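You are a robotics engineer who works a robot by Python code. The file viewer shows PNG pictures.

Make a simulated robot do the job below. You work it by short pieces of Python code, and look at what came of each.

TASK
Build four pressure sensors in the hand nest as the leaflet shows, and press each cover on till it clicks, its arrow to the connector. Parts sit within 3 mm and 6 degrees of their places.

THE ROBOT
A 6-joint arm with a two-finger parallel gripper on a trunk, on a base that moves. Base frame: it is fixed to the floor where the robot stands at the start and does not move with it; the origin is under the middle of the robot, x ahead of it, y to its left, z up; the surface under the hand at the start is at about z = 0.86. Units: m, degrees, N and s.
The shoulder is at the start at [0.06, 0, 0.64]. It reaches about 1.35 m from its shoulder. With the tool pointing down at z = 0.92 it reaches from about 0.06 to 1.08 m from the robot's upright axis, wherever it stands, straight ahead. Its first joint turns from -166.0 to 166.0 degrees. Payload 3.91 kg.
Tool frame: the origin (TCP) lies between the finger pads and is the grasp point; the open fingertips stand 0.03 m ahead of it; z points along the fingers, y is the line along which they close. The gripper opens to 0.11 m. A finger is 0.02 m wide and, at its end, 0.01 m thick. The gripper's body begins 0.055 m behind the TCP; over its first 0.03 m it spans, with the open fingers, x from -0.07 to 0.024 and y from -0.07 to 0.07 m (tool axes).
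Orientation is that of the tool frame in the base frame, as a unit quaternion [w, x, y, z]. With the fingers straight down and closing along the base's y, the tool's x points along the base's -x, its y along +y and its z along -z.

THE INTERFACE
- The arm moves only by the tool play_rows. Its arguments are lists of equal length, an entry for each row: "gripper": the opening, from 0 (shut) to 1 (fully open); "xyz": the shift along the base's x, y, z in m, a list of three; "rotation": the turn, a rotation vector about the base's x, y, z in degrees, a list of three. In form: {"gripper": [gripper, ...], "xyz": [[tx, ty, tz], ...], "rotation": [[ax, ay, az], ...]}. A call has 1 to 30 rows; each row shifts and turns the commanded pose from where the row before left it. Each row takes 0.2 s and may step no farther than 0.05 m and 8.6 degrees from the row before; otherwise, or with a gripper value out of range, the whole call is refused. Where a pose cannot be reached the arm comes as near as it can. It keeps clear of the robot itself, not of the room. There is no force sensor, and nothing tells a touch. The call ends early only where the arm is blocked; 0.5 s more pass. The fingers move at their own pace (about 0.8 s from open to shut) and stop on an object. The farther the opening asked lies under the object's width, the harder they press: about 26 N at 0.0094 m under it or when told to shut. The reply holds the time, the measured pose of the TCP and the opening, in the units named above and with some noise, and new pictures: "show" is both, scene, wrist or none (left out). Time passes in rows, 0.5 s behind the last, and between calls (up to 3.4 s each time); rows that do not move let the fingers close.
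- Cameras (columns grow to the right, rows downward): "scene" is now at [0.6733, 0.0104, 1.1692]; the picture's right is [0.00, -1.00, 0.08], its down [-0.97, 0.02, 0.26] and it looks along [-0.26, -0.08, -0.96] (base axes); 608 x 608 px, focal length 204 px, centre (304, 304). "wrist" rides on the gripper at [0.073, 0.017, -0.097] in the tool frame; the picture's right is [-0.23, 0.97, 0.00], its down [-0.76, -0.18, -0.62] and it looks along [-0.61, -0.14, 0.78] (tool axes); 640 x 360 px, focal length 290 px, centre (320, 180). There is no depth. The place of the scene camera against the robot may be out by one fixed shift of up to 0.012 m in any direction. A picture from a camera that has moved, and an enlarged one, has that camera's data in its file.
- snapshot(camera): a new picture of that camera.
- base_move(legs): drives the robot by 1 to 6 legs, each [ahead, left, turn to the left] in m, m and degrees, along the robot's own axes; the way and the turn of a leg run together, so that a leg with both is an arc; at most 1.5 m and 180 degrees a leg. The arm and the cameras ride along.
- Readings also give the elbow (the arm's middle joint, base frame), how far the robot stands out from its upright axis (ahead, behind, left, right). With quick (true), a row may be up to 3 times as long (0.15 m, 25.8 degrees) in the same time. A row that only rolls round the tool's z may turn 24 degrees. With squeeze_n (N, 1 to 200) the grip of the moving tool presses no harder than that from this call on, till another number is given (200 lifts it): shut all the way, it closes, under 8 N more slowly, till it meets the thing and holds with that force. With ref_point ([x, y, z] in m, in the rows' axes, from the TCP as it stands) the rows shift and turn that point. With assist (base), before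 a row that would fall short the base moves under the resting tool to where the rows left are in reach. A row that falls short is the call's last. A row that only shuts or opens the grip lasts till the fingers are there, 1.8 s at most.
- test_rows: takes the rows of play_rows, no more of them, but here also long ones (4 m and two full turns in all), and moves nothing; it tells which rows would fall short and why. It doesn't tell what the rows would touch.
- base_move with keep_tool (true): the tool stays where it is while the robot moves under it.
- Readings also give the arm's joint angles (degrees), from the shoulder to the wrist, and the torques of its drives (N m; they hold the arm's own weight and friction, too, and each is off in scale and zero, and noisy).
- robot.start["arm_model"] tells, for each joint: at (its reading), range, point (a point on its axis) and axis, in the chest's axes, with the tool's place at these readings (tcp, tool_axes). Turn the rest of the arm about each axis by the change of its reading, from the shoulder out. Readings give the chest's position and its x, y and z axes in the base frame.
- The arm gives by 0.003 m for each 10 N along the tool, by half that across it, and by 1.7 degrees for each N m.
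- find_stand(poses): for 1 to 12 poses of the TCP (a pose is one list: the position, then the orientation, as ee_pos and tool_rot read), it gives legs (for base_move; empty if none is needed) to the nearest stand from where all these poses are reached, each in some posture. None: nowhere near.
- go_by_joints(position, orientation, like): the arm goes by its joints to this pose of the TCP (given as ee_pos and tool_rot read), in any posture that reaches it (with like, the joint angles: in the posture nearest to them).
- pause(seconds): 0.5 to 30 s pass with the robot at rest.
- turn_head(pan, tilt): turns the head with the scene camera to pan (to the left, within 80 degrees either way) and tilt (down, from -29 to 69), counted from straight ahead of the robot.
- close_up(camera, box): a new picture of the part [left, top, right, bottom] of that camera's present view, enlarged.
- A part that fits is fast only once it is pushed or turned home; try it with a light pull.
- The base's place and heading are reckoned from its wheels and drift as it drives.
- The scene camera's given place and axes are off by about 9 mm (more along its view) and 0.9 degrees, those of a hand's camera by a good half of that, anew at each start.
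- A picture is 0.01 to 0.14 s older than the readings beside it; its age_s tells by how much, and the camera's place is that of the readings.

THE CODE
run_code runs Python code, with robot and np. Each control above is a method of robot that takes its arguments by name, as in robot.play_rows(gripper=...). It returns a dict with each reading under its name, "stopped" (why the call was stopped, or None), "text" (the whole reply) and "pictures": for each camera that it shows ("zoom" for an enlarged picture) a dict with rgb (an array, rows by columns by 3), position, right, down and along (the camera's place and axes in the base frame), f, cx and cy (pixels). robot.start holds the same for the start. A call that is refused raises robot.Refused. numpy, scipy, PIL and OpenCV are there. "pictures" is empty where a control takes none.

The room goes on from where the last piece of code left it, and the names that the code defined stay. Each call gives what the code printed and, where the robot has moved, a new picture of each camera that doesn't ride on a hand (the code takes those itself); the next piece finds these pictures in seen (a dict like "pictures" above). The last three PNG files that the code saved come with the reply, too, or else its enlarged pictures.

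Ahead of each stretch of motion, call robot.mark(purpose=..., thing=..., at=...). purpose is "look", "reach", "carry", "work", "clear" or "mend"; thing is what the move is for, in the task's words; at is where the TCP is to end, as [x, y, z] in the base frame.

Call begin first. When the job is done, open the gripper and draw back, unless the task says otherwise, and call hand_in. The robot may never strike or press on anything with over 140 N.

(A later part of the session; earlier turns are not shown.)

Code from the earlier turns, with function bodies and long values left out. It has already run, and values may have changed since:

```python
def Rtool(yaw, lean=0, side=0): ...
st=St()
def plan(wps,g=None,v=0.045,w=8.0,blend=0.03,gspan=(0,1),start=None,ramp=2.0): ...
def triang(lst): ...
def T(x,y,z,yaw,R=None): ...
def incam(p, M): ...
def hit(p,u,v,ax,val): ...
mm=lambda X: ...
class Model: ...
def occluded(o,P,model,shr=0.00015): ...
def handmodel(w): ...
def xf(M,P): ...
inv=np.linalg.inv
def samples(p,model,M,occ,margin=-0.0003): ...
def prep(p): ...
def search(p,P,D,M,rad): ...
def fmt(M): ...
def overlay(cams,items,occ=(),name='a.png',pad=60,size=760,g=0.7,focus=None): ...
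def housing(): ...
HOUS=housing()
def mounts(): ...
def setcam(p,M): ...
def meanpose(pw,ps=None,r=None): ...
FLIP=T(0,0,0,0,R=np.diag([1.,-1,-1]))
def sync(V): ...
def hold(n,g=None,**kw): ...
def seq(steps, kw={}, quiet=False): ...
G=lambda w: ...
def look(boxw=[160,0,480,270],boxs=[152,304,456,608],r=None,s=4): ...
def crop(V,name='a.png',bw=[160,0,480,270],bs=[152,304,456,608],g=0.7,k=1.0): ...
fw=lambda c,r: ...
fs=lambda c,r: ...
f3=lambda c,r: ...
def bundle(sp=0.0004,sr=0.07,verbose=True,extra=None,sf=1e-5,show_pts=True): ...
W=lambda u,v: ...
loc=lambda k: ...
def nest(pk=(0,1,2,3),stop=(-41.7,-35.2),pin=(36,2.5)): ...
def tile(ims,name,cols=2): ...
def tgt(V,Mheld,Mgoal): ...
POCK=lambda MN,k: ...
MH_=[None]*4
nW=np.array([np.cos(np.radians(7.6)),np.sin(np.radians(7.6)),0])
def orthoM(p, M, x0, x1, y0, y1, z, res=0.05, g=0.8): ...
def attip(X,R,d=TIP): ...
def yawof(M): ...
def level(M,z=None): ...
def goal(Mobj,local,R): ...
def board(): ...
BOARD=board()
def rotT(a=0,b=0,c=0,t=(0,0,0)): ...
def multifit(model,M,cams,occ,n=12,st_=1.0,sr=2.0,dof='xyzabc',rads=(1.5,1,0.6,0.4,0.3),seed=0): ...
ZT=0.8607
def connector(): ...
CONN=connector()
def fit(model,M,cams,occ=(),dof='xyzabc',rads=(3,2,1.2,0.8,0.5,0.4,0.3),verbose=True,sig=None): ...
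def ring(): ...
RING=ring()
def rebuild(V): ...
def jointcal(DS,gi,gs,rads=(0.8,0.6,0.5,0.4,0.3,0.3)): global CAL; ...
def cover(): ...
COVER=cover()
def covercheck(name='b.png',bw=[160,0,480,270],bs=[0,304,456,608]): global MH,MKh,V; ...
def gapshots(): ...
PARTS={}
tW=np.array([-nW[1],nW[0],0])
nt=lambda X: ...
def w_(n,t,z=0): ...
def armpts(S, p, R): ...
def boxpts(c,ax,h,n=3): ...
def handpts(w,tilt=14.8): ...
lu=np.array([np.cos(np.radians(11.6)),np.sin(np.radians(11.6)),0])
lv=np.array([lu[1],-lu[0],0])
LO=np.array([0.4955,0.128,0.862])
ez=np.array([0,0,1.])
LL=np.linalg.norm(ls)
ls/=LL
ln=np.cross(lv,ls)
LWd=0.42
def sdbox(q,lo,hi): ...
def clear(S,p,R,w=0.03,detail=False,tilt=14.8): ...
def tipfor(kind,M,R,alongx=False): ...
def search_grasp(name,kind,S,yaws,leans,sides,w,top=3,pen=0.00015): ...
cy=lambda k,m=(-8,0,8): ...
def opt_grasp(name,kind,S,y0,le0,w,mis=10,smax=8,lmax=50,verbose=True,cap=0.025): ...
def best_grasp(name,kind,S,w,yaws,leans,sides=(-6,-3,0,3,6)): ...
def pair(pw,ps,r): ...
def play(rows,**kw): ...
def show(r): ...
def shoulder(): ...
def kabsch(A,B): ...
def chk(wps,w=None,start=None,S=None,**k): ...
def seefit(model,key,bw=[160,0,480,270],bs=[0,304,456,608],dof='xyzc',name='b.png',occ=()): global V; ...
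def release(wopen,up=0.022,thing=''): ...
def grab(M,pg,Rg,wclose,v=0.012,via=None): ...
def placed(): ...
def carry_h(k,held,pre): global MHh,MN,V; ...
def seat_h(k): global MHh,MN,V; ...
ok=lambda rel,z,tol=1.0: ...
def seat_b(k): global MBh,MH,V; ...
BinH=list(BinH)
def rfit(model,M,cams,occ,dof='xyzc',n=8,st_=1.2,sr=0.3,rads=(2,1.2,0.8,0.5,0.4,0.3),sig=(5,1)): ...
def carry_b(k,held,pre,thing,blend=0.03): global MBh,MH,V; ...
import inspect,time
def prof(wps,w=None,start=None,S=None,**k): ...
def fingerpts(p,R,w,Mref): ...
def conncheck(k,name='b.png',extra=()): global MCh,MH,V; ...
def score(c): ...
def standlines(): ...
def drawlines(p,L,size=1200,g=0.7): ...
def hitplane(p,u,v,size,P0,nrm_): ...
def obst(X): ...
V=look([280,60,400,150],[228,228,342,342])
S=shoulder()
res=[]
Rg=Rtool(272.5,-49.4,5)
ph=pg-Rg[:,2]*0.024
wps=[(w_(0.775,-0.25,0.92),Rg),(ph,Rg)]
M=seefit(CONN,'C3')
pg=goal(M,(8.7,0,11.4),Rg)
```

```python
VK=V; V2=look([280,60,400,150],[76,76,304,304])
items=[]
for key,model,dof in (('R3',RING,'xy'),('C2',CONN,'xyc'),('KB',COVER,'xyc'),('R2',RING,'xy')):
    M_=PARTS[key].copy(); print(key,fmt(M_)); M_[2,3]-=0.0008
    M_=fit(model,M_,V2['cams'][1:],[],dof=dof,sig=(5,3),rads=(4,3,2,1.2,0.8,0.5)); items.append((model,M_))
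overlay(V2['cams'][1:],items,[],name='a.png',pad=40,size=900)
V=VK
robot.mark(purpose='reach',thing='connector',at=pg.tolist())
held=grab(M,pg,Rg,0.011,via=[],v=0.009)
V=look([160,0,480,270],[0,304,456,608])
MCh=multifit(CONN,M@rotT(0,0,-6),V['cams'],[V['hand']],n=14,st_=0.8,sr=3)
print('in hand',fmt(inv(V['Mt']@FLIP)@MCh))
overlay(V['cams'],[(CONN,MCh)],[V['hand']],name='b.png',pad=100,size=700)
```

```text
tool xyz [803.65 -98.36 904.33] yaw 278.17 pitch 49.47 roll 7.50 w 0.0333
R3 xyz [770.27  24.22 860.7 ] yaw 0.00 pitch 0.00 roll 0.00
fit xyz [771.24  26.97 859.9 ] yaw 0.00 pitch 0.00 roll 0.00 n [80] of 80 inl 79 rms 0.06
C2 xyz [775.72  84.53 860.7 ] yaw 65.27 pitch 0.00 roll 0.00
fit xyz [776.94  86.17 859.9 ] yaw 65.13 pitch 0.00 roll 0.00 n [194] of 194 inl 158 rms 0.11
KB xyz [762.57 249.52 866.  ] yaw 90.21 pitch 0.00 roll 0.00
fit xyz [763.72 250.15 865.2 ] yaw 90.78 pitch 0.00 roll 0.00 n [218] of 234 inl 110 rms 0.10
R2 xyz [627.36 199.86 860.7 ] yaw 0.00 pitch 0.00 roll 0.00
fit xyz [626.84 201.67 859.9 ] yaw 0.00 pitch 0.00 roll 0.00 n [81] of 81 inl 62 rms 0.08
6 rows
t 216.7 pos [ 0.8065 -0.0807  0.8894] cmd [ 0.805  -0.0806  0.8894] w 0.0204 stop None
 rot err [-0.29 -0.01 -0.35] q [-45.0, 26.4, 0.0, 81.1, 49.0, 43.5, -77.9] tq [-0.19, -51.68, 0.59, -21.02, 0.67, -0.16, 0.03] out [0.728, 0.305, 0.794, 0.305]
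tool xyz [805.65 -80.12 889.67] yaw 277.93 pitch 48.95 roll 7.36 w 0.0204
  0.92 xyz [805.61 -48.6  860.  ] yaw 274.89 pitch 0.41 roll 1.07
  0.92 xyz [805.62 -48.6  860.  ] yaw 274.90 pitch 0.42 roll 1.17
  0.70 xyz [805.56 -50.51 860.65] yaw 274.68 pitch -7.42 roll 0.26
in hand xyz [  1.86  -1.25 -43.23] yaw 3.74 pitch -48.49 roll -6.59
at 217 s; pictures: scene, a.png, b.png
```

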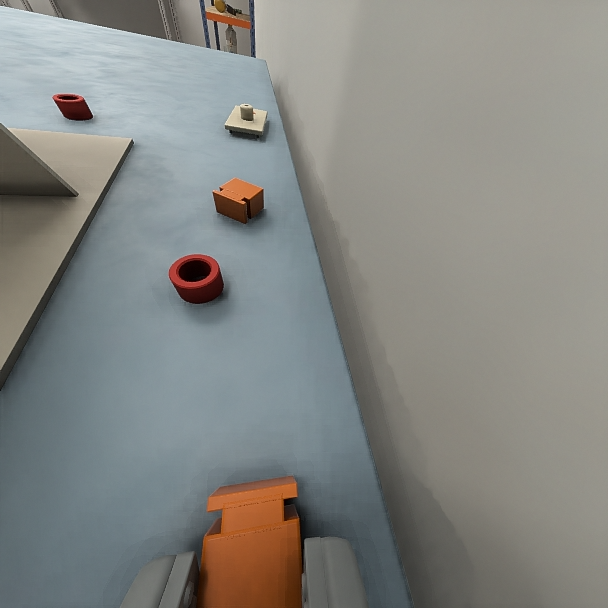

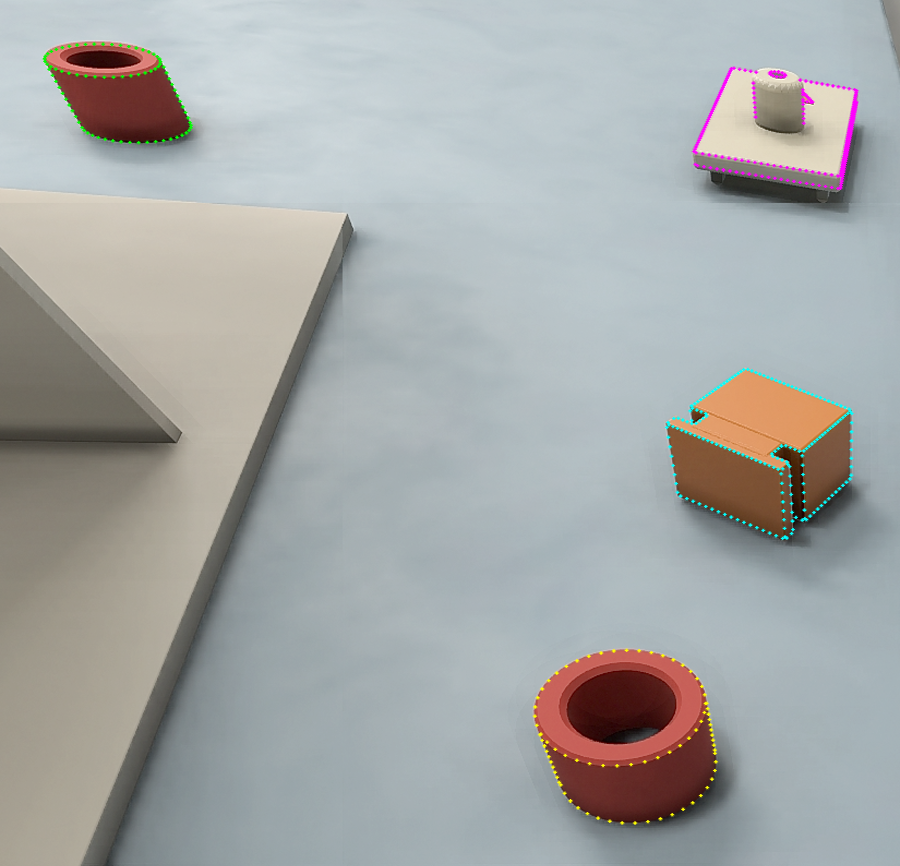

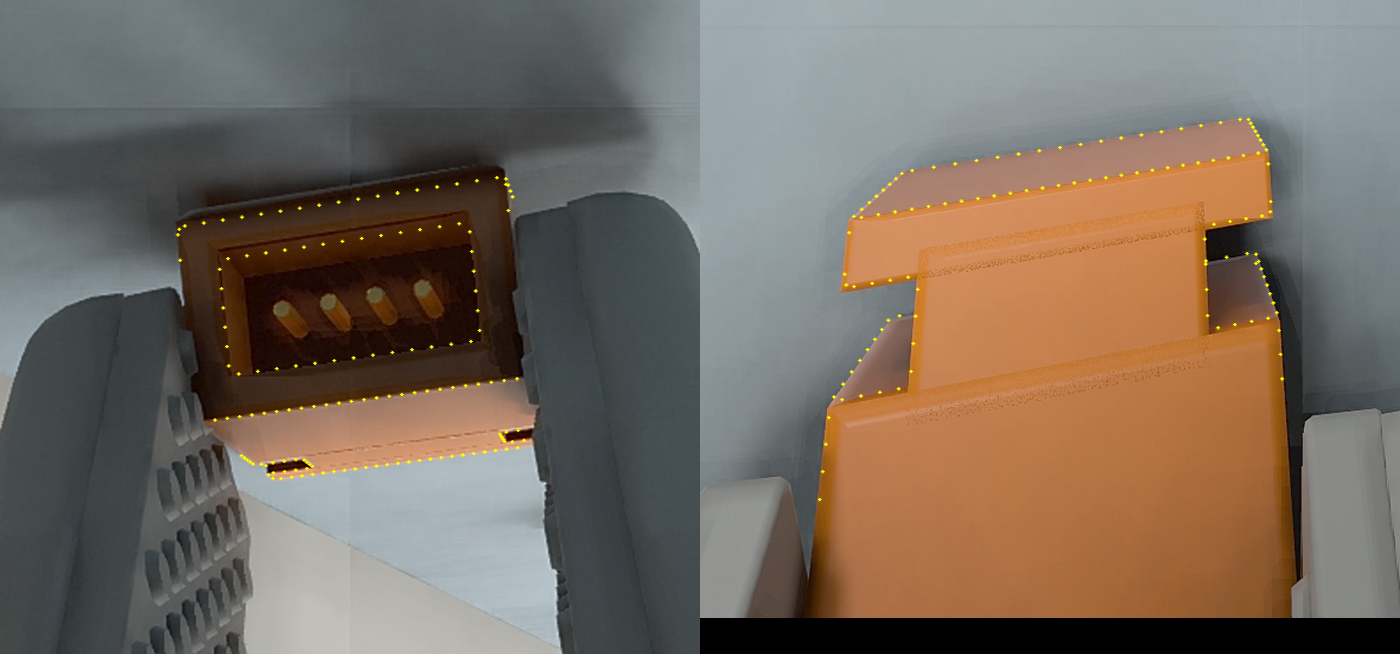

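```python
for (model,M_),key in zip(items,('R3','C2','KB','R2')): PARTS[key+'_r']=M_
sync(V); CinT=inv(V['Mt'])@MCh
MH=MH_[2]; print(fmt(MH)); Mg=MH@T(0.032,0,0.007,0); pt,Rp=tgt(V,MCh,Mg); ph2=pt+[0,0,0.020]
print(pt,fmt(T(*pt,0,R=Rp)@FLIP))
for o in fingerpts(pt,Rp,0.021,MH): print(o)
wps1=[(st.p+[0,0,0.003]-st.R[:,2]*0.003,Rg),(ph,Rg),(w_(0.775,-0.25,0.92),Rg),(w_(0.766,-0.34,0.927),Rtool(274,-49,5)),(w_(0.74,-0.46,0.945),Rtool(275,-49,5)),(w_(0.55,-0.45,0.975),Rtool(265,-49,2)),(w_(0.40,-0.26,0.985),Rtool(222,-49,0)),(ph2+[0,-0.02,0.03],Rp),(ph2,Rp)]
prof(wps1,w=0.021,blend=0.02,ramp=5)
rows=plan(wps1,blend=0.02,ramp=5)[0]
print(robot.test_rows(**{k:v[:30] for k,v in rows.items()})['text'])
```

```text
xyz [372.86   9.68 875.81] yaw 187.56 pitch 0.00 roll 0.00
[0.30993995 0.00343337 0.91274605] xyz [309.94   3.43 912.75] yaw 189.37 pitch 48.58 roll 5.72
(array([ 48.38, -10.21,  10.31]), array([ 60.54, -11.45,  21.  ]))
(array([ 35.16, -10.63,  25.31]), array([ 30.26, -10.13,  21.  ]))
(array([49.29, 10.72, 11.7 ]), array([59.88,  9.65, 21.  ]))
(array([36.07, 10.3 , 26.69]), array([29.59, 10.96, 21.  ]))
0 [ 0.806 -0.08   0.89 ] {'board': (16, 'fore'), 'rib': (20, 'body'), 'wall': (9, 'body'), 'table': (13, 'cam'), 'foot': (12, 'cam')} [ 49.  44. -78.]
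1 [ 0.806 -0.083  0.892] {'board': (17, 'fore'), 'rib': (20, 'body'), 'wall': (9, 'body'), 'table': (15, 'cam'), 'foot': (14, 'cam')} [ 49.  44. -78.]
2 [ 0.805 -0.091  0.899] {'board': (21, 'fore'), 'rib': (19, 'body'), 'wall': (11, 'body'), 'table': (22, 'cam'), 'foot': (20, 'cam')} [ 49.  44. -78.]
3 [ 0.804 -0.109  0.908] {'board': (30, 'fore'), 'rib': (17, 'body'), 'wall': (14, 'body'), 'table': (30, 'cam'), 'foot': (27, 'cam')} [ 49.  45. -79.]
4 [ 0.802 -0.137  0.917] {'board': (47, 'fore'), 'rib': (22, 'body'), 'wall': (20, 'body'), 'table': (39, 'cam'), 'foot': (40, 'cam')} [ 50.  46. -80.]
5 [ 0.802 -0.174  0.922] {'board': (50, 'head'), 'rib': (43, 'finger'), 'wall': (24, 'body'), 'table': (45, 'cam'), 'foot': (46, 'finger')} [ 51.  47. -83.]
6 [ 0.804 -0.217  0.926] {'board': (43, 'head'), 'rib': (53, 'head'), 'wall': (27, 'body'), 'table': (49, 'cam'), 'foot': (47, 'finger')} [ 52.  49. -86.]
7 [ 0.802 -0.259  0.93 ] {'board': (42, 'head'), 'rib': (68, 'head'), 'wall': (34, 'body'), 'table': (54, 'cam'), 'foot': (55, 'finger')} [ 52.  52. -89.]
8 [ 0.799 -0.301  0.937] {'board': (61, 'head'), 'rib': (99, 'head'), 'wall': (42, 'body'), 'table': (60, 'cam'), 'foot': (83, 'tip')} [ 53.  54. -91.]
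9 [ 0.795 -0.343  0.943] {'board': (80, 'head'), 'rib': (136, 'head'), 'wall': (51, 'body'), 'table': (66, 'cam'), 'foot': (117, 'tip')} [ 53.  56. -93.]
10 [ 0.767 -0.36   0.949] {'board': (70, 'head'), 'rib': (144, 'head'), 'wall': (83, 'body'), 'table': (73, 'cam'), 'foot': (130, 'tip')} [ 53.  55. -92.]
11 [ 0.724 -0.364  0.956] {'board': (56, 'head'), 'rib': (138, 'head'), 'wall': (127, 'body'), 'table': (80, 'cam'), 'foot': (130, 'tip')} [ 53.  53. -89.]
12 [ 0.682 -0.367  0.963] {'board': (58, 'head'), 'rib': (138, 'head'), 'wall': (170, 'body'), 'table': (87, 'cam'), 'foot': (130, 'tip')} [ 52.  50. -85.]
13 [ 0.639 -0.371  0.97 ] {'board': (64, 'head'), 'rib': (144, 'head'), 'wall': (213, 'body'), 'table': (94, 'cam'), 'foot': (130, 'tip')} [ 51.  47. -80.]
14 [ 0.599 -0.367  0.975] {'board': (69, 'tip'), 'rib': (146, 'head'), 'wall': (255, 'body'), 'table': (100, 'cam'), 'foot': (127, 'tip')} [ 48.  43. -72.]
15 [ 0.568 -0.338  0.977] {'board': (55, 'tip'), 'rib': (124, 'tip'), 'wall': (279, 'head'), 'table': (102, 'cam'), 'foot': (116, 'tip')} [ 40.  34. -56.]
16 [ 0.537 -0.308  0.979] {'board': (62, 'tip'), 'rib': (108, 'tip'), 'wall': (302, 'head'), 'table': (104, 'cam'), 'foot': (111, 'finger')} [ 23.  26. -31.]
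17 [ 0.506 -0.278  0.981] {'board': (83, 'tip'), 'rib': (102, 'tip'), 'wall': (326, 'head'), 'table': (106, 'cam'), 'foot': (116, 'finger')} [-3. 24.  3.]
18 [ 0.475 -0.248  0.982] {'board': (105, 'tip'), 'rib': (110, 'tip'), 'wall': (351, 'head'), 'table': (108, 'cam'), 'foot': (132, 'finger')} [-27.  28.  34.]
19 [ 0.444 -0.218  0.984] {'board': (126, 'tip'), 'rib': (130, 'tip'), 'wall': (377, 'head'), 'table': (110, 'cam'), 'foot': (152, 'finger')} [-41.  35.  56.]
20 [ 0.417 -0.184  0.983] {'board': (143, 'tip'), 'rib': (151, 'tip'), 'wall': (400, 'head'), 'table': (109, 'cam'), 'foot': (168, 'finger')} [-47.  44.  69.]
21 [ 0.394 -0.148  0.978] {'board': (155, 'tip'), 'rib': (174, 'tip'), 'wall': (420, 'head'), 'table': (104, 'cam'), 'foot': (179, 'tip')} [-50.  53.  78.]
22 [ 0.371 -0.111  0.974] {'board': (168, 'tip'), 'rib': (203, 'tip'), 'wall': (441, 'head'), 'table': (100, 'finger'), 'foot': (190, 'tip')} [-51.  61.  84.]
23 [ 0.348 -0.075  0.97 ] {'board': (181, 'tip'), 'rib': (196, 'tip'), 'wall': (462, 'head'), 'table': (95, 'finger'), 'foot': (203, 'tip')} [-51.  70.  89.]
24 [ 0.327 -0.043  0.966] {'board': (192, 'tip'), 'rib': (196, 'tip'), 'wall': (482, 'head'), 'table': (91, 'finger'), 'foot': (213, 'tip')} [-50.  77.  93.]
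25 [ 0.312 -0.018  0.96 ] {'board': (196, 'tip'), 'rib': (198, 'tip'), 'wall': (494, 'head'), 'table': (86, 'finger'), 'foot': (218, 'tip')} [-49.  82.  95.]
26 [ 0.31  -0.006  0.946] {'board': (190, 'tip'), 'rib': (191, 'tip'), 'wall': (494, 'head'), 'table': (71, 'finger'), 'foot': (212, 'finger')} [-49.  82.  96.]
27 [0.31  0.001 0.936] {'board': (185, 'tip'), 'rib': (185, 'tip'), 'wall': (493, 'head'), 'table': (61, 'finger'), 'foot': (206, 'finger')} [-49.  82.  97.]
28 [0.31  0.003 0.933] {'board': (184, 'tip'), 'rib': (183, 'tip'), 'wall': (492, 'head'), 'table': (58, 'finger'), 'foot': (205, 'finger')} [-49.  82.  97.]
every row is in reach
at 217 s; pictures: scene
```

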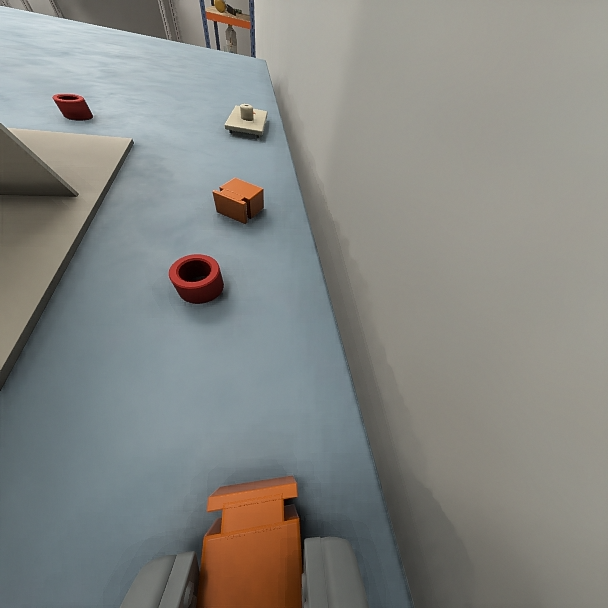

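```python
wps1=[(st.p+[0,0,0.003]-st.R[:,2]*0.003,Rg),(ph,Rg),(w_(0.775,-0.25,0.92),Rg),(w_(0.766,-0.34,0.927),Rtool(274,-49,5)),(w_(0.74,-0.46,0.945),Rtool(273,-47,5)),(w_(0.55,-0.46,0.975),Rtool(252,-38,2)),(w_(0.40,-0.26,0.985),Rtool(217,-40,0)),(ph2+[0,-0.02,0.03],Rp),(ph2,Rp)]
if chk(wps1,w=0.021,blend=0.02,ramp=5)>0.008:
    robot.mark(purpose='carry',thing='connector',at=pt.tolist())
    seq([('go',wps1,dict(blend=0.02,ramp=5))])
    V=look([160,0,480,270],[76,304,456,608])
    MCh=multifit(CONN,V['Mt']@CinT,V['cams'],[V['hand']],n=10,st_=0.6,sr=2)
    MH=rfit(HOUS,MH_[2],V['cams'],[V['hand'],(CONN,MCh),(BOARD,MH_[2]@BinH[2])],dof='xyzc')
    print('in hand',fmt(inv(V['Mt']@FLIP)@MCh)); print('rel',fmt(inv(MH)@MCh))
    overlay(V['cams'],[(CONN,MCh),(HOUS,MH)],[V['hand']],name='b.png',pad=40,size=800)
```

```text
path 28 rows; worst at 0.0 (0.0087, {'board': (0.0155, 'fore'), 'rib': (0.0199, 'body'), 'wall': (0.0087, 'body'), 'table': (0.0127, 'cam'), 'foot': (0.0119, 'cam')}, array([ 49.,  44., -78.]), np.float64(0.928))
28 rows
t 222.7 pos [0.3091 0.0031 0.933 ] cmd [0.3099 0.0034 0.9327] w 0.0201 stop None
 rot err [-0.32 -0.13  0.2 ] q [-93.4, 24.3, 0.0, 79.8, -49.6, 81.9, 96.4] tq [-0.7, -51.0, -0.2, -21.25, -1.21, 0.31, -0.04] out [0.305, 0.305, 0.893, 0.305]
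tool xyz [309.48   3.37 932.76] yaw 190.02 pitch 48.69 roll 6.26 w 0.0201
  0.87 xyz [341.06   5.15 902.46] yaw 187.55 pitch -0.05 roll 1.02
  0.87 xyz [341.06   5.15 902.46] yaw 187.54 pitch -0.05 roll 1.04
  0.87 xyz [341.06   5.13 902.45] yaw 187.55 pitch -0.07 roll 1.16
rfit xyz [374.36  10.95 874.68] yaw 187.82 pitch 0.00 roll 0.00 [0.83, 0.83, 0.82, 0.82, 0.82, 0.82, 0.82, 0.66]
in hand xyz [  2.03  -1.04 -43.74] yaw 3.40 pitch -48.70 roll -5.67
rel xyz [33.78  1.21 27.77] yaw 359.74 pitch -0.05 roll 1.02
at 223 s; pictures: scene, b.png
```

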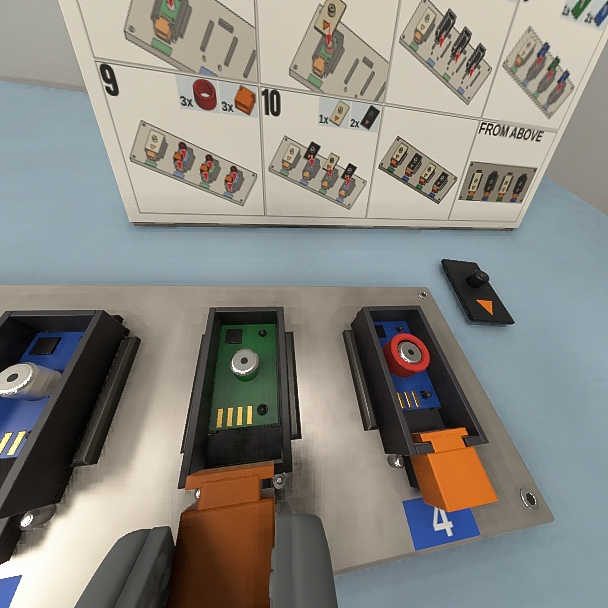

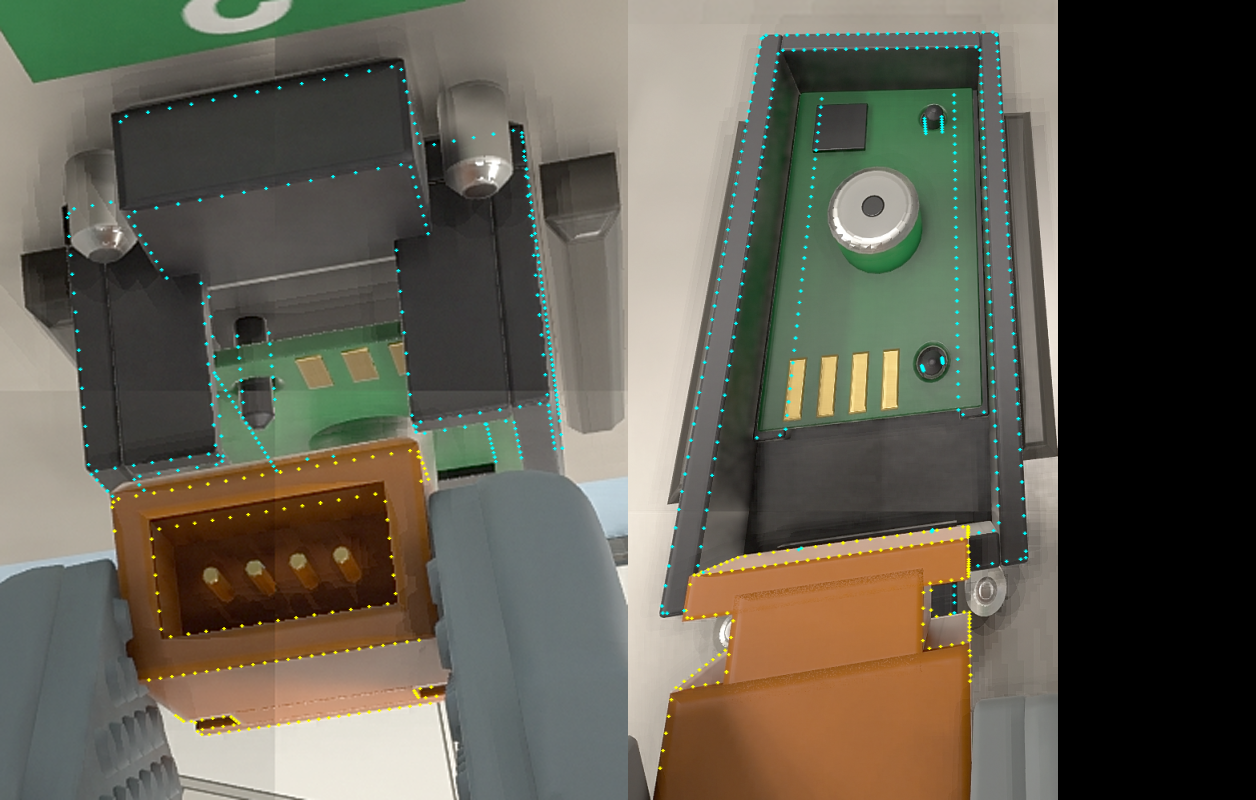

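```python
MH_[2]=MH; CinT=inv(V['Mt'])@MCh
Mg=MH@T(0.032,0,0.007,0); pt,Rp=tgt(V,MCh,Mg); sync(V)
robot.mark(purpose='carry',thing='connector',at=pt.tolist())
seq([('go',[(pt+[0,0,0.0152],Rp)],dict(v=0.006,ramp=1,w=3))])
conncheck(2)
```

```text
2 rows
t 223.5 pos [0.3098 0.0044 0.9278] cmd [0.3111 0.0041 0.9272] w 0.0201 stop None
 rot err [-0.08  0.14 -0.4 ] q [-93.3, 24.3, 0.0, 80.4, -49.7, 80.7, 97.6] tq [0.15, -50.46, 0.55, -20.28, -1.15, 0.25, -0.07] out [0.305, 0.305, 0.894, 0.305]
tool xyz [310.51   4.58 926.94] yaw 188.73 pitch 48.69 roll 4.59 w 0.0201
fit xyz [342.     6.91 896.58] yaw 187.48 pitch -0.09 roll -0.04 n [118, 121] of 260 inl 227 rms 0.08
rfit xyz [373.34  10.51 874.68] yaw 187.72 pitch 0.00 roll 0.00 [0.79, 0.79, 0.79, 0.78, 0.78, 0.78, 0.78, 0.52]
in hand xyz [  2.02  -1.03 -43.75] yaw 3.34 pitch -48.70 roll -5.58
rel xyz [31.54 -0.64 21.9 ] yaw 359.76 pitch -0.09 roll -0.04
at 224 s; pictures: scene, b.png
```

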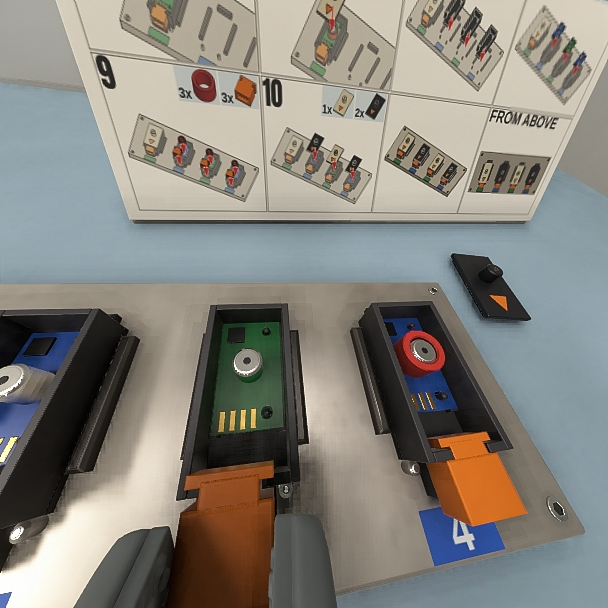

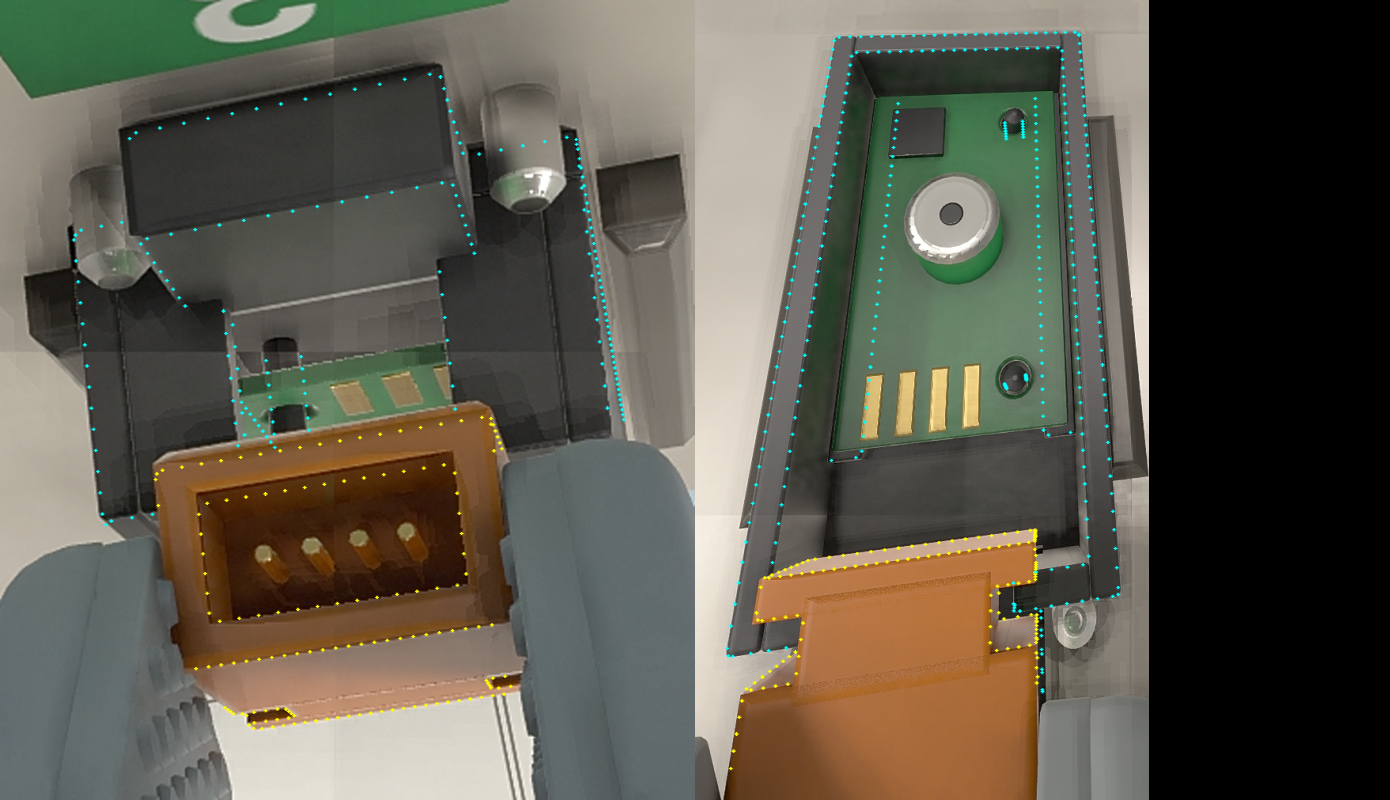

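```python
MH_[2]=MH; CinT=inv(V['Mt'])@MCh
Mg=MH@T(0.03195,0,0.007,0); pt,Rp=tgt(V,MCh,Mg); sync(V)
seq([('go',[(pt+[0,0,0.0143],Rp)],dict(v=0.006,ramp=1,w=3)),('go',[(pt+[0,0,-0.0006],Rp)],dict(v=0.004,ramp=1))])
conncheck(2)
```

```text
6 rows
t 225.0 pos [0.3116 0.0026 0.9121] cmd [0.3101 0.0038 0.9114] w 0.0201 stop None
 rot err [-0.02  0.14 -0.3 ] q [-93.3, 24.5, 0.0, 81.7, -50.0, 79.7, 98.8] tq [-1.51, -49.1, 0.5, -19.99, -1.03, 0.35, 0.02] out [0.305, 0.305, 0.892, 0.305]
tool xyz [311.32   3.57 911.93] yaw 188.73 pitch 48.76 roll 4.61 w 0.0201
fit xyz [342.88   5.93 881.65] yaw 187.42 pitch 0.11 roll 0.06 n [122, 105] of 261 inl 218 rms 0.08
rfit xyz [374.02  10.59 875.02] yaw 187.56 pitch 0.00 roll 0.00 [0.76, 0.76, 0.76, 0.76, 0.76, 0.66, 0.51, 0.5]
in hand xyz [  1.97  -1.06 -43.75] yaw 3.25 pitch -48.58 roll -5.42
rel xyz [31.47  0.53  6.63] yaw 359.86 pitch 0.11 roll 0.06
at 225 s; pictures: scene, b.png
```

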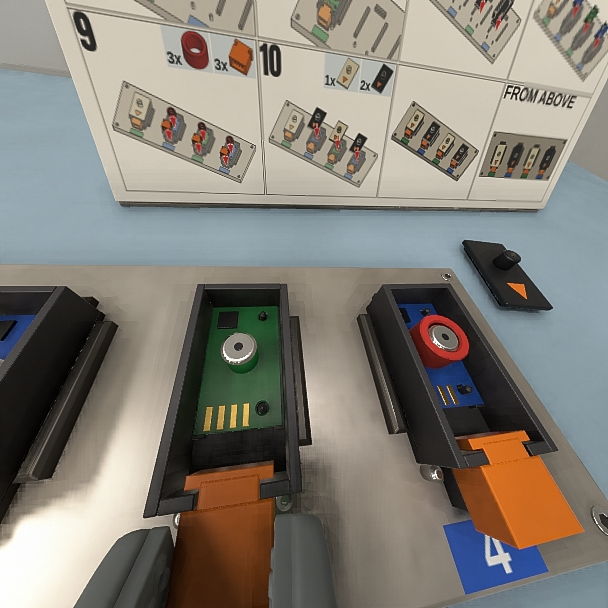

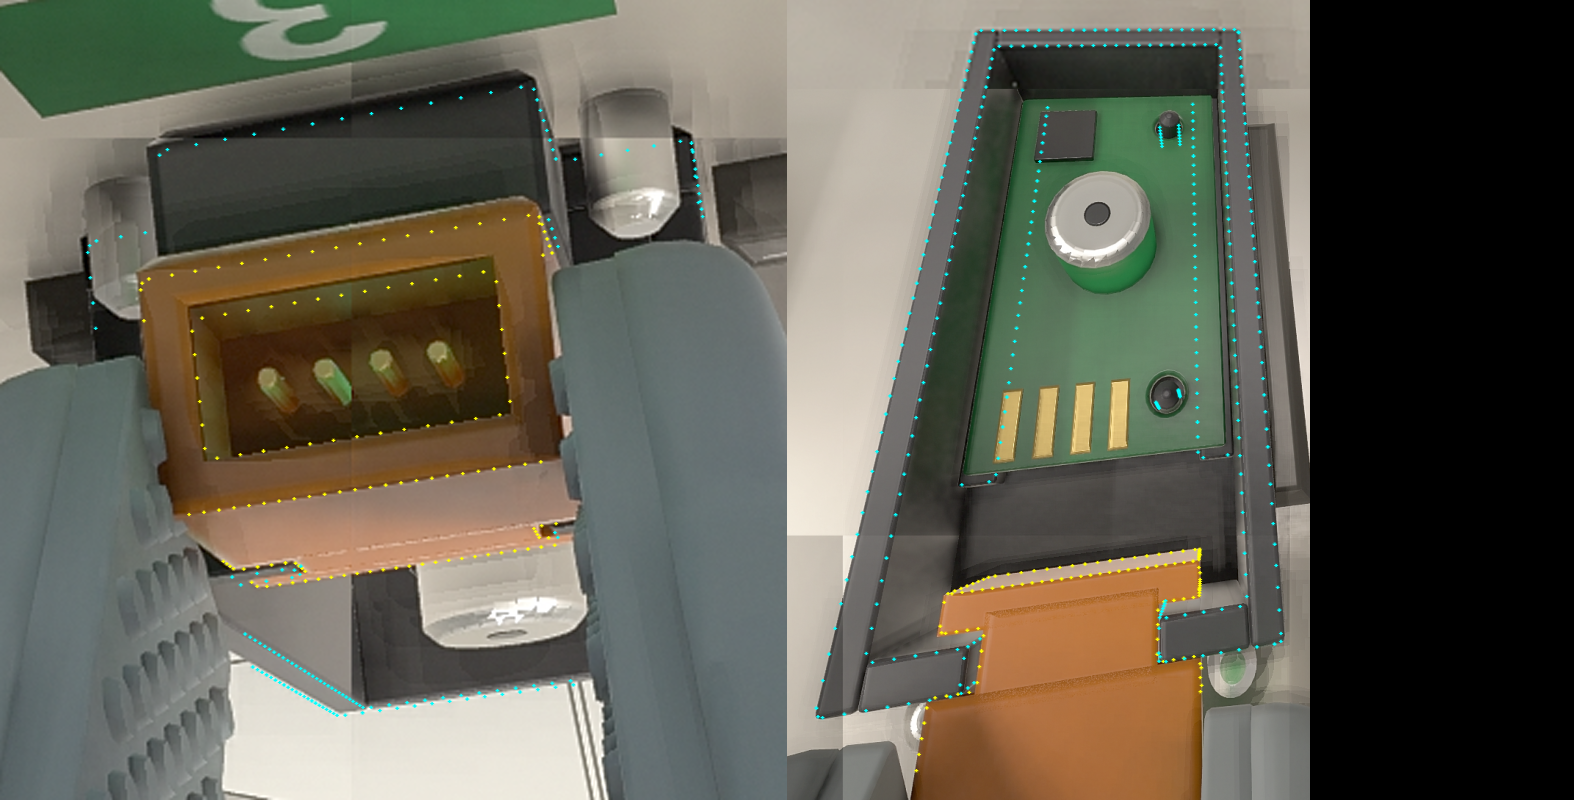

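```python
MH_[2]=MH; VL=V
print(shoulder(),nt(shoulder()),st.r['chest position'],{k:st.r[k] for k in st.r if 'base' in k})
for k in('R3','C2','R2','KB','K1','K2'): print(k,nt(PARTS[k][:3,3]),round(yawof(PARTS[k]),1))
def sc(c):
    if c[0]==-1: return -1
    d=c[1]; m=min(d['wall'][0],d['rib'][0]-0.001,d['board'][0]-(0.005 if d['board'][1] in('fore','wrist','link') else 0),d['table'][0]-(0.008 if d['table'][1]=='upper' else 0),d['foot'][0])
    return m if c[0]>-0.0009 else min(m,c[0])
def best(name,kind,S,yaws,leans,sides,w,pen=0.00005,show_=2):
    M=PARTS[name]; out=[]
    for yw in yaws:
        for le in leans:
            for sd in sides:
                R=Rtool(yw,le,sd); ax=kind=='conn' and abs(np.cos(np.radians(yw-yawof(M))))<0.7
                p=attip(tipfor(kind,M,R,ax)+[0,0,0.0003*abs(sd)],R); c=clear(S,p,R,w,True)
                out.append((min(sc(c),0.02)-pen*abs(le)-0.0002*abs(sd),yw,le,sd,c))
    out.sort(key=lambda o:-o[0])
    for o in out[:show_]: print('  ',name,'%.4f yaw %.0f (rel %.0f) lean %d side %d'%(o[0],o[1],(o[1]-yawof(M))%360,o[2],o[3]),{k:(round(v[0]*1e3),v[1]) for k,v in o[4][1].items()} if o[4][0]!=-1 else None,o[4][2:])
    return out[0]
t0=time.time()
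zs=shoulder()[2]
for n_,t_ in ((0.0,0.2),(0.02,0.34),(0.0,0.5)):
    S_=w_(n_,t_,zs); print('stand',n_,t_)
    best('R3','ring',S_,range(0,360,10),range(-50,51,10),(-5,0,5),0.03)
    best('C2','conn',S_,[65+a+b for a in(0,90,180,270) for b in(-20,-10,0,10,20)],range(-50,51,10),(-8,0,8),0.034)
print(time.time()-t0)
```

```text
[ 0.20081764 -0.83038916  0.63879359] [ 0.0892 -0.8497  0.6388] [0.198, -0.8306, 0.6393] {}
R3 [ 0.7667 -0.0779  0.8607] 0.0
C2 [ 0.7801 -0.0188  0.8607] 65.3
R2 [0.6483 0.1151 0.8607] 0.0
KB [0.7889 0.1465 0.866 ] 90.2
K1 [ 0.4413 -0.2278  0.866 ] 180.8
K2 [ 0.3939 -0.5204  0.866 ] 195.4
stand 0.0 0.2
   R3 -0.0056 yaw 90 (rel 90) lean -50 side 0 {'board': (2, 'fore'), 'rib': (33, 'body'), 'wall': (8, 'cam'), 'table': (13, 'cam'), 'foot': (28, 'finger')} (array([-52.,  77., 106.]), np.float64(0.884))
   R3 -0.0061 yaw 90 (rel 90) lean -50 side -5 {'board': (2, 'fore'), 'rib': (28, 'body'), 'wall': (11, 'cam'), 'table': (14, 'finger'), 'foot': (26, 'finger')} (array([-53.,  74., 111.]), np.float64(0.872))
   C2 0.0101 yaw 135 (rel 70) lean -50 side 0 {'board': (18, 'fore'), 'rib': (18, 'body'), 'wall': (20, 'head'), 'table': (13, 'cam'), 'foot': (21, 'cam')} (array([-57.,  41.,  83.]), np.float64(0.783))
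   C2 0.0059 yaw 145 (rel 80) lean -50 side 8 {'board': (15, 'fore'), 'rib': (14, 'body'), 'wall': (11, 'head'), 'table': (10, 'cam'), 'foot': (15, 'cam')} (array([-57.,  38.,  70.]), np.float64(0.777))
stand 0.02 0.34
   R3 0.0101 yaw 100 (rel 100) lean -50 side 0 {'board': (22, 'fore'), 'rib': (19, 'body'), 'wall': (24, 'body'), 'table': (13, 'cam'), 'foot': (24, 'finger')} (array([-55.,  61.,  94.]), np.float64(0.868))
   R3 0.0098 yaw 100 (rel 100) lean -50 side -5 {'board': (19, 'fore'), 'rib': (14, 'body'), 'wall': (30, 'body'), 'table': (14, 'finger'), 'foot': (22, 'finger')} (array([-56.,  57.,  99.]), np.float64(0.856))
   C2 0.0101 yaw 135 (rel 70) lean -50 side 0 {'board': (29, 'fore'), 'rib': (18, 'body'), 'wall': (20, 'head'), 'table': (13, 'cam'), 'foot': (21, 'cam')} (array([-53.,  33.,  72.]), np.float64(0.793))
   C2 0.0063 yaw 145 (rel 80) lean -50 side 8 {'board': (24, 'fore'), 'rib': (14, 'body'), 'wall': (11, 'head'), 'table': (10, 'cam'), 'foot': (15, 'cam')} (array([-52.,  30.,  59.]), np.float64(0.787))
stand 0.0 0.5
   R3 0.0123 yaw 100 (rel 100) lean -40 side 5 {'board': (23, 'fore'), 'rib': (29, 'body'), 'wall': (15, 'body'), 'table': (18, 'finger'), 'foot': (29, 'finger')} (array([-40.,  64.,  71.]), np.float64(0.979))
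   R3 0.0108 yaw 90 (rel 90) lean -40 side -5 {'board': (21, 'fore'), 'rib': (29, 'body'), 'wall': (14, 'cam'), 'table': (18, 'finger'), 'foot': (27, 'finger')} (array([-40.,  62.,  85.]), np.float64(0.973))
   C2 0.0101 yaw 135 (rel 70) lean -50 side 0 {'board': (36, 'fore'), 'rib': (18, 'body'), 'wall': (20, 'head'), 'table': (13, 'cam'), 'foot': (21, 'cam')} (array([-42.,  27.,  54.]), np.float64(0.866))
   C2 0.0096 yaw 135 (rel 70) lean -40 side 0 {'board': (19, 'fore'), 'rib': (19, 'body'), 'wall': (12, 'head'), 'table': (19, 'finger'), 'foot': (38, 'finger')} (array([-24.,  37.,  38.]), np.float64(0.899))
12.188271045684814
at 225 s; pictures: none, as the robot has not moved
```

```python
S_=w_(0.02,0.35,zs)
M=PARTS['C2']; out=[]
for yw in range(135,156,2):
    for le in range(-52,-38,2):
        for sd in range(-4,15,2):
            R=Rtool(yw,le,sd); p=attip(tipfor('conn',M,R,True)+[0,0,0.0003*abs(sd)],R); c=clear(S_,p,R,0.036,True)
            mis=np.degrees(np.arccos(abs(R[:,1]@M[:3,0]))); out.append((mis,sc(c),yw,le,sd,c))
for lim in (0.006,0.008,0.010,0.012):
    o=min([o for o in out if o[1]>=lim],key=lambda o:o[0]); print(lim,'mis %.1f'%o[0],o[2:5],{k:(round(v[0]*1e3),v[1]) for k,v in o[5][1].items()},o[5][2:])
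best('R3','ring',S_,range(90,112,2),range(-52,-38,2),range(-4,7,2),0.03,show_=3)
best('R2','ring',S_,range(0,360,10),range(-40,41,5),(0,),0.03,show_=8,pen=0.0001)
best('KB','cover',S_,range(0,360,5),range(-40,41,10),range(-12,13,4),0.028,show_=8,pen=0.0002);
for k in ('K1','K2'):
    R=Rtool(yawof(PARTS[k])); print(k,clear(S_,attip(tipfor('cover',PARTS[k],R),R),R,0.028,True))
```

```text
0.006 mis 10.2 (149, -48, 8) {'board': (13, 'fore'), 'rib': (12, 'body'), 'wall': (10, 'head'), 'table': (14, 'finger'), 'foot': (17, 'cam')} (array([-44.,  27.,  47.]), np.float64(0.792))
0.008 mis 10.2 (149, -50, 8) {'board': (15, 'fore'), 'rib': (10, 'body'), 'wall': (12, 'head'), 'table': (10, 'cam'), 'foot': (12, 'cam')} (array([-49.,  26.,  52.]), np.float64(0.785))
0.01 mis 11.5 (147, -50, 8) {'board': (20, 'fore'), 'rib': (12, 'body'), 'wall': (11, 'head'), 'table': (10, 'cam'), 'foot': (14, 'cam')} (array([-50.,  27.,  55.]), np.float64(0.788))
0.012 mis 14.8 (141, -48, 4) {'board': (22, 'fore'), 'rib': (14, 'body'), 'wall': (13, 'head'), 'table': (15, 'finger'), 'foot': (21, 'cam')} (array([-47.,  31.,  59.]), np.float64(0.799))
   R3 0.0141 yaw 96 (rel 96) lean -48 side 0 {'board': (22, 'fore'), 'rib': (25, 'body'), 'wall': (20, 'body'), 'table': (16, 'finger'), 'foot': (26, 'finger')} (array([-52.,  64.,  94.]), np.float64(0.885))
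   R3 0.0136 yaw 94 (rel 94) lean -48 side 0 {'board': (23, 'fore'), 'rib': (28, 'body'), 'wall': (16, 'body'), 'table': (16, 'finger'), 'foot': (26, 'finger')} (array([-52.,  66.,  95.]), np.float64(0.89))
   R3 0.0132 yaw 98 (rel 98) lean -48 side 0 {'board': (21, 'fore'), 'rib': (22, 'body'), 'wall': (23, 'body'), 'table': (16, 'finger'), 'foot': (25, 'finger')} (array([-52.,  62.,  93.]), np.float64(0.88))
   R2 0.0189 yaw 310 (rel 310) lean 10 side 0 {'board': (20, 'body'), 'rib': (40, 'cam'), 'wall': (147, 'body'), 'table': (24, 'tip'), 'foot': (34, 'finger')} (array([  -7.,   64., -138.]), np.float64(0.786))
   R2 0.0185 yaw 200 (rel 200) lean 15 side 0 {'board': (21, 'cam'), 'rib': (68, 'body'), 'wall': (41, 'head'), 'table': (23, 'tip'), 'foot': (25, 'finger')} (array([ -8.,  86., -29.]), np.float64(0.852))
   R2 0.0181 yaw 320 (rel 320) lean 15 side 0 {'board': (20, 'body'), 'rib': (51, 'cam'), 'wall': (153, 'cam'), 'table': (23, 'tip'), 'foot': (33, 'finger')} (array([  -9.,   58., -147.]), np.float64(0.766))
   R2 0.0172 yaw 190 (rel 190) lean 20 side 0 {'board': (26, 'fore'), 'rib': (66, 'body'), 'wall': (36, 'head'), 'table': (19, 'head'), 'foot': (22, 'finger')} (array([ -7.,  92., -20.]), np.float64(0.867))
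   R2 0.0172 yaw 200 (rel 200) lean 20 side 0 {'board': (25, 'cam'), 'rib': (69, 'body'), 'wall': (34, 'head'), 'table': (19, 'head'), 'foot': (24, 'finger')} (array([-10.,  91., -28.]), np.float64(0.862))
   R2 0.0172 yaw 210 (rel 210) lean 20 side 0 {'board': (20, 'cam'), 'rib': (73, 'body'), 'wall': (36, 'head'), 'table': (19, 'head'), 'foot': (26, 'finger')} (array([-12.,  89., -37.]), np.float64(0.856))
   R2 0.0170 yaw 70 (rel 70) lean -30 side 0 {'board': (20, 'head'), 'rib': (58, 'head'), 'wall': (88, 'cam'), 'table': (22, 'finger'), 'foot': (38, 'finger')} (array([-29.,  81., 114.]), np.float64(0.817))
   R2 0.0170 yaw 200 (rel 200) lean 10 side 0 {'board': (18, 'cam'), 'rib': (67, 'body'), 'wall': (52, 'head'), 'table': (24, 'tip'), 'foot': (26, 'finger')} (array([ -5.,  82., -30.]), np.float64(0.84))
   KB 0.0169 yaw 95 (rel 5) lean 0 side -12 {'board': (48, 'fore'), 'rib': (65, 'head'), 'wall': (19, 'body'), 'table': (28, 'tip'), 'foot': (57, 'head')} (array([ 3., 64., 75.]), np.float64(0.88))
   KB 0.0169 yaw 100 (rel 10) lean 0 side -12 {'board': (44, 'fore'), 'rib': (71, 'head'), 'wall': (19, 'body'), 'table': (28, 'tip'), 'foot': (62, 'head')} (array([ 4., 64., 70.]), np.float64(0.881))
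   KB 0.0169 yaw 275 (rel 185) lean 0 side 12 {'board': (48, 'fore'), 'rib': (75, 'cam'), 'wall': (19, 'body'), 'table': (28, 'tip'), 'foot': (78, 'finger')} (array([   3.,   64., -105.]), np.float64(0.88))
   KB 0.0169 yaw 280 (rel 190) lean 0 side 12 {'board': (44, 'fore'), 'rib': (76, 'cam'), 'wall': (19, 'body'), 'table': (28, 'tip'), 'foot': (76, 'finger')} (array([   4.,   64., -110.]), np.float64(0.881))
   KB 0.0161 yaw 315 (rel 225) lean 10 side 8 {'board': (57, 'fore'), 'rib': (119, 'body'), 'wall': (20, 'body'), 'table': (28, 'tip'), 'foot': (79, 'finger')} (array([   0.,   62., -142.]), np.float64(0.876))
   KB 0.0160 yaw 320 (rel 230) lean 20 side 0 {'board': (99, 'fore'), 'rib': (134, 'body'), 'wall': (22, 'cam'), 'table': (26, 'head'), 'foot': (80, 'finger')} (array([ -14.,   58., -139.]), np.float64(0.859))
   KB 0.0157 yaw 325 (rel 235) lean 20 side 0 {'board': (94, 'fore'), 'rib': (132, 'body'), 'wall': (20, 'cam'), 'table': (26, 'head'), 'foot': (79, 'finger')} (array([ -12.,   57., -145.]), np.float64(0.856))
   KB 0.0156 yaw 100 (rel 10) lean -10 side -12 {'board': (81, 'fore'), 'rib': (87, 'head'), 'wall': (20, 'body'), 'table': (28, 'tip'), 'foot': (74, 'head')} (array([-7., 61., 78.]), np.float64(0.871))
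K1 (0.011, {'board': (0.011, 'head'), 'rib': (0.0254, 'head'), 'wall': (0.2787, 'head'), 'table': (0.0292, 'tip'), 'foot': (0.0523, 'head')}, array([  0.,  74., -47.]), np.float64(0.856))
K2 (0.0292, {'board': (0.1362, 'head'), 'rib': (0.2105, 'head'), 'wall': (0.325, 'head'), 'table': (0.0292, 'tip'), 'foot': (0.1381, 'head')}, array([  0.,  88., -74.]), np.float64(1.056))
at 225 s; pictures: none, as the robot has not moved
```

```python
obst_fixed=obst
LOOSE={'R2':'ring','R3':'ring','C2':'conn','KB':'cover','K1':'cover','K2':'cover'}; COVERED={0}; SKIP=set()
def partd(X,M,kind):
    q=xf(inv(M),X)
    if kind=='ring': return sdbox(q,np.array([-.01,-.01,0]),np.array([.01,.01,.012]))
    if kind=='conn': return sdbox(q,np.array([-.0045,-.0105,0]),np.array([.018,.0105,.014]))
    return np.minimum(sdbox(q,np.array([-.0335,-.018,-.005]),np.array([.0335,.018,.003])),sdbox(q,np.array([-.012,-.0062,0]),np.array([.0005,.0062,.0135])))
def obst(X):
    out=obst_fixed(X); d=np.full(X.shape[:-1],1.0)
    for k,kind in LOOSE.items():
        if k not in SKIP: d=np.minimum(d,partd(X,PARTS[k],kind))
    for k in range(4):
        if k in SKIP: continue
        d=np.minimum(d,sdbox(xf(inv(MH_[k]),X),np.array([-.036,-.022,-.015]),np.array([.05,.022,.021])))
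        if k in COVERED: d=np.minimum(d,partd(X,MH_[k]@T(0,0,0.021,0),'cover'))
    out['parts']=d; return out
def sc(c):
    if c[0]==-1: return -1
    d=c[1]; m=min(d['wall'][0],d['rib'][0]-0.001,d['board'][0]-(0.005 if d['board'][1] in('fore','wrist','link') else 0),d['table'][0]-(0.008 if d['table'][1]=='upper' else 0),d['foot'][0],d['parts'][0])
    return m if c[0]>-0.0009 else min(m,c[0])
pk=w_(0.36,-0.03,0.985); Rk=Rtool(150,-10,0)
S0_=shoulder(); S1_=S0_+[-0.156,0.11,0]; S2_=w_(0.02,0.35,zs); print(S1_,S2_,S2_-S1_)
for a,b,n_ in ((S0_,S1_,3),(S1_,S2_,10)):
    for f in np.linspace(0,1,n_):
        c=clear(a+(b-a)*f,pk,Rk,0.03,True); print(nt(a+(b-a)*f)[:2],{k:(round(v[0]*1e3),v[1]) for k,v in c[1].items()},c[2:])
SKIP={'R2'}
for yw in (70,80,90,100): best('R2','ring',S2_,[yw],range(-40,-9,3),(0,),0.03,show_=1,pen=0.0001)
SKIP=set()
```

```text
[ 0.04481764 -0.72038916  0.63879359] [-0.02646543  0.34957057  0.63879359] [-0.07128306  1.06995973  0.        ]
[ 0.0892 -0.8497] {'board': (134, 'head'), 'rib': (140, 'head'), 'wall': (392, 'head'), 'table': (74, 'upper'), 'foot': (169, 'head'), 'parts': (60, 'tip')} (array([ -9.,  94., 111.]), np.float64(1.033))
[ 0.0192 -0.7848] {'board': (134, 'head'), 'rib': (140, 'head'), 'wall': (392, 'head'), 'table': (114, 'upper'), 'foot': (169, 'head'), 'parts': (60, 'tip')} (array([-10.,  91., 106.]), np.float64(1.001))
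[-0.0509 -0.72  ] {'board': (134, 'head'), 'rib': (140, 'head'), 'wall': (392, 'head'), 'table': (115, 'tip'), 'foot': (169, 'head'), 'parts': (60, 'tip')} (array([-10.,  88., 100.]), np.float64(0.976))
[-0.0509 -0.72  ] {'board': (134, 'head'), 'rib': (140, 'head'), 'wall': (392, 'head'), 'table': (115, 'tip'), 'foot': (169, 'head'), 'parts': (60, 'tip')} (array([-10.,  88., 100.]), np.float64(0.976))
[-0.043  -0.6011] {'board': (134, 'head'), 'rib': (140, 'head'), 'wall': (392, 'head'), 'table': (115, 'tip'), 'foot': (169, 'head'), 'parts': (60, 'tip')} (array([-10.,  83.,  97.]), np.float64(0.89))
[-0.0351 -0.4822] {'board': (134, 'head'), 'rib': (140, 'head'), 'wall': (392, 'head'), 'table': (115, 'tip'), 'foot': (169, 'head'), 'parts': (60, 'tip')} (array([-10.,  81.,  92.]), np.float64(0.812))
[-0.0272 -0.3633] {'board': (134, 'head'), 'rib': (140, 'head'), 'wall': (392, 'head'), 'table': (115, 'tip'), 'foot': (169, 'head'), 'parts': (60, 'tip')} (array([-10.,  79.,  84.]), np.float64(0.745))
[-0.0194 -0.2444] {'board': (134, 'head'), 'rib': (140, 'head'), 'wall': (392, 'head'), 'table': (115, 'tip'), 'foot': (169, 'head'), 'parts': (60, 'tip')} (array([-10.,  79.,  73.]), np.float64(0.692))
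[-0.0115 -0.1256] {'board': (134, 'head'), 'rib': (140, 'head'), 'wall': (392, 'head'), 'table': (115, 'tip'), 'foot': (169, 'head'), 'parts': (60, 'tip')} (array([-9., 78., 58.]), np.float64(0.657))
[-0.0036 -0.0067] {'board': (134, 'head'), 'rib': (140, 'head'), 'wall': (392, 'head'), 'table': (115, 'tip'), 'foot': (169, 'head'), 'parts': (60, 'tip')} (array([-6., 77., 38.]), np.float64(0.643))
[0.0043 0.1122] {'board': (134, 'head'), 'rib': (140, 'head'), 'wall': (392, 'head'), 'table': (115, 'tip'), 'foot': (169, 'head'), 'parts': (60, 'tip')} (array([-3., 74., 18.]), np.float64(0.65))
[0.0121 0.2311] {'board': (134, 'head'), 'rib': (140, 'head'), 'wall': (392, 'head'), 'table': (115, 'tip'), 'foot': (169, 'head'), 'parts': (60, 'tip')} (array([-0., 72.,  1.]), np.float64(0.678))
[0.02 0.35] {'board': (134, 'head'), 'rib': (140, 'head'), 'wall': (392, 'head'), 'table': (115, 'tip'), 'foot': (169, 'head'), 'parts': (60, 'tip')} (array([  2.,  71., -12.]), np.float64(0.725))
   R2 0.0169 yaw 70 (rel 70) lean -31 side 0 {'board': (22, 'head'), 'rib': (59, 'head'), 'wall': (88, 'cam'), 'table': (21, 'finger'), 'foot': (38, 'finger'), 'parts': (67, 'cam')} (array([-30.,  81., 114.]), np.float64(0.817))
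   R2 0.0166 yaw 80 (rel 80) lean -34 side 0 {'board': (22, 'head'), 'rib': (64, 'head'), 'wall': (106, 'cam'), 'table': (20, 'finger'), 'foot': (43, 'finger'), 'parts': (76, 'body')} (array([-35.,  77., 108.]), np.float64(0.798))
   R2 0.0161 yaw 90 (rel 90) lean -37 side 0 {'board': (23, 'head'), 'rib': (72, 'head'), 'wall': (128, 'cam'), 'table': (20, 'finger'), 'foot': (48, 'finger'), 'parts': (81, 'body')} (array([-39.,  72., 103.]), np.float64(0.775))
   R2 0.0161 yaw 100 (rel 100) lean -37 side 0 {'board': (21, 'head'), 'rib': (76, 'head'), 'wall': (142, 'body'), 'table': (20, 'finger'), 'foot': (52, 'finger'), 'parts': (89, 'finger')} (array([-40.,  65.,  95.]), np.float64(0.756))
at 225 s; pictures: none, as the robot has not moved
```

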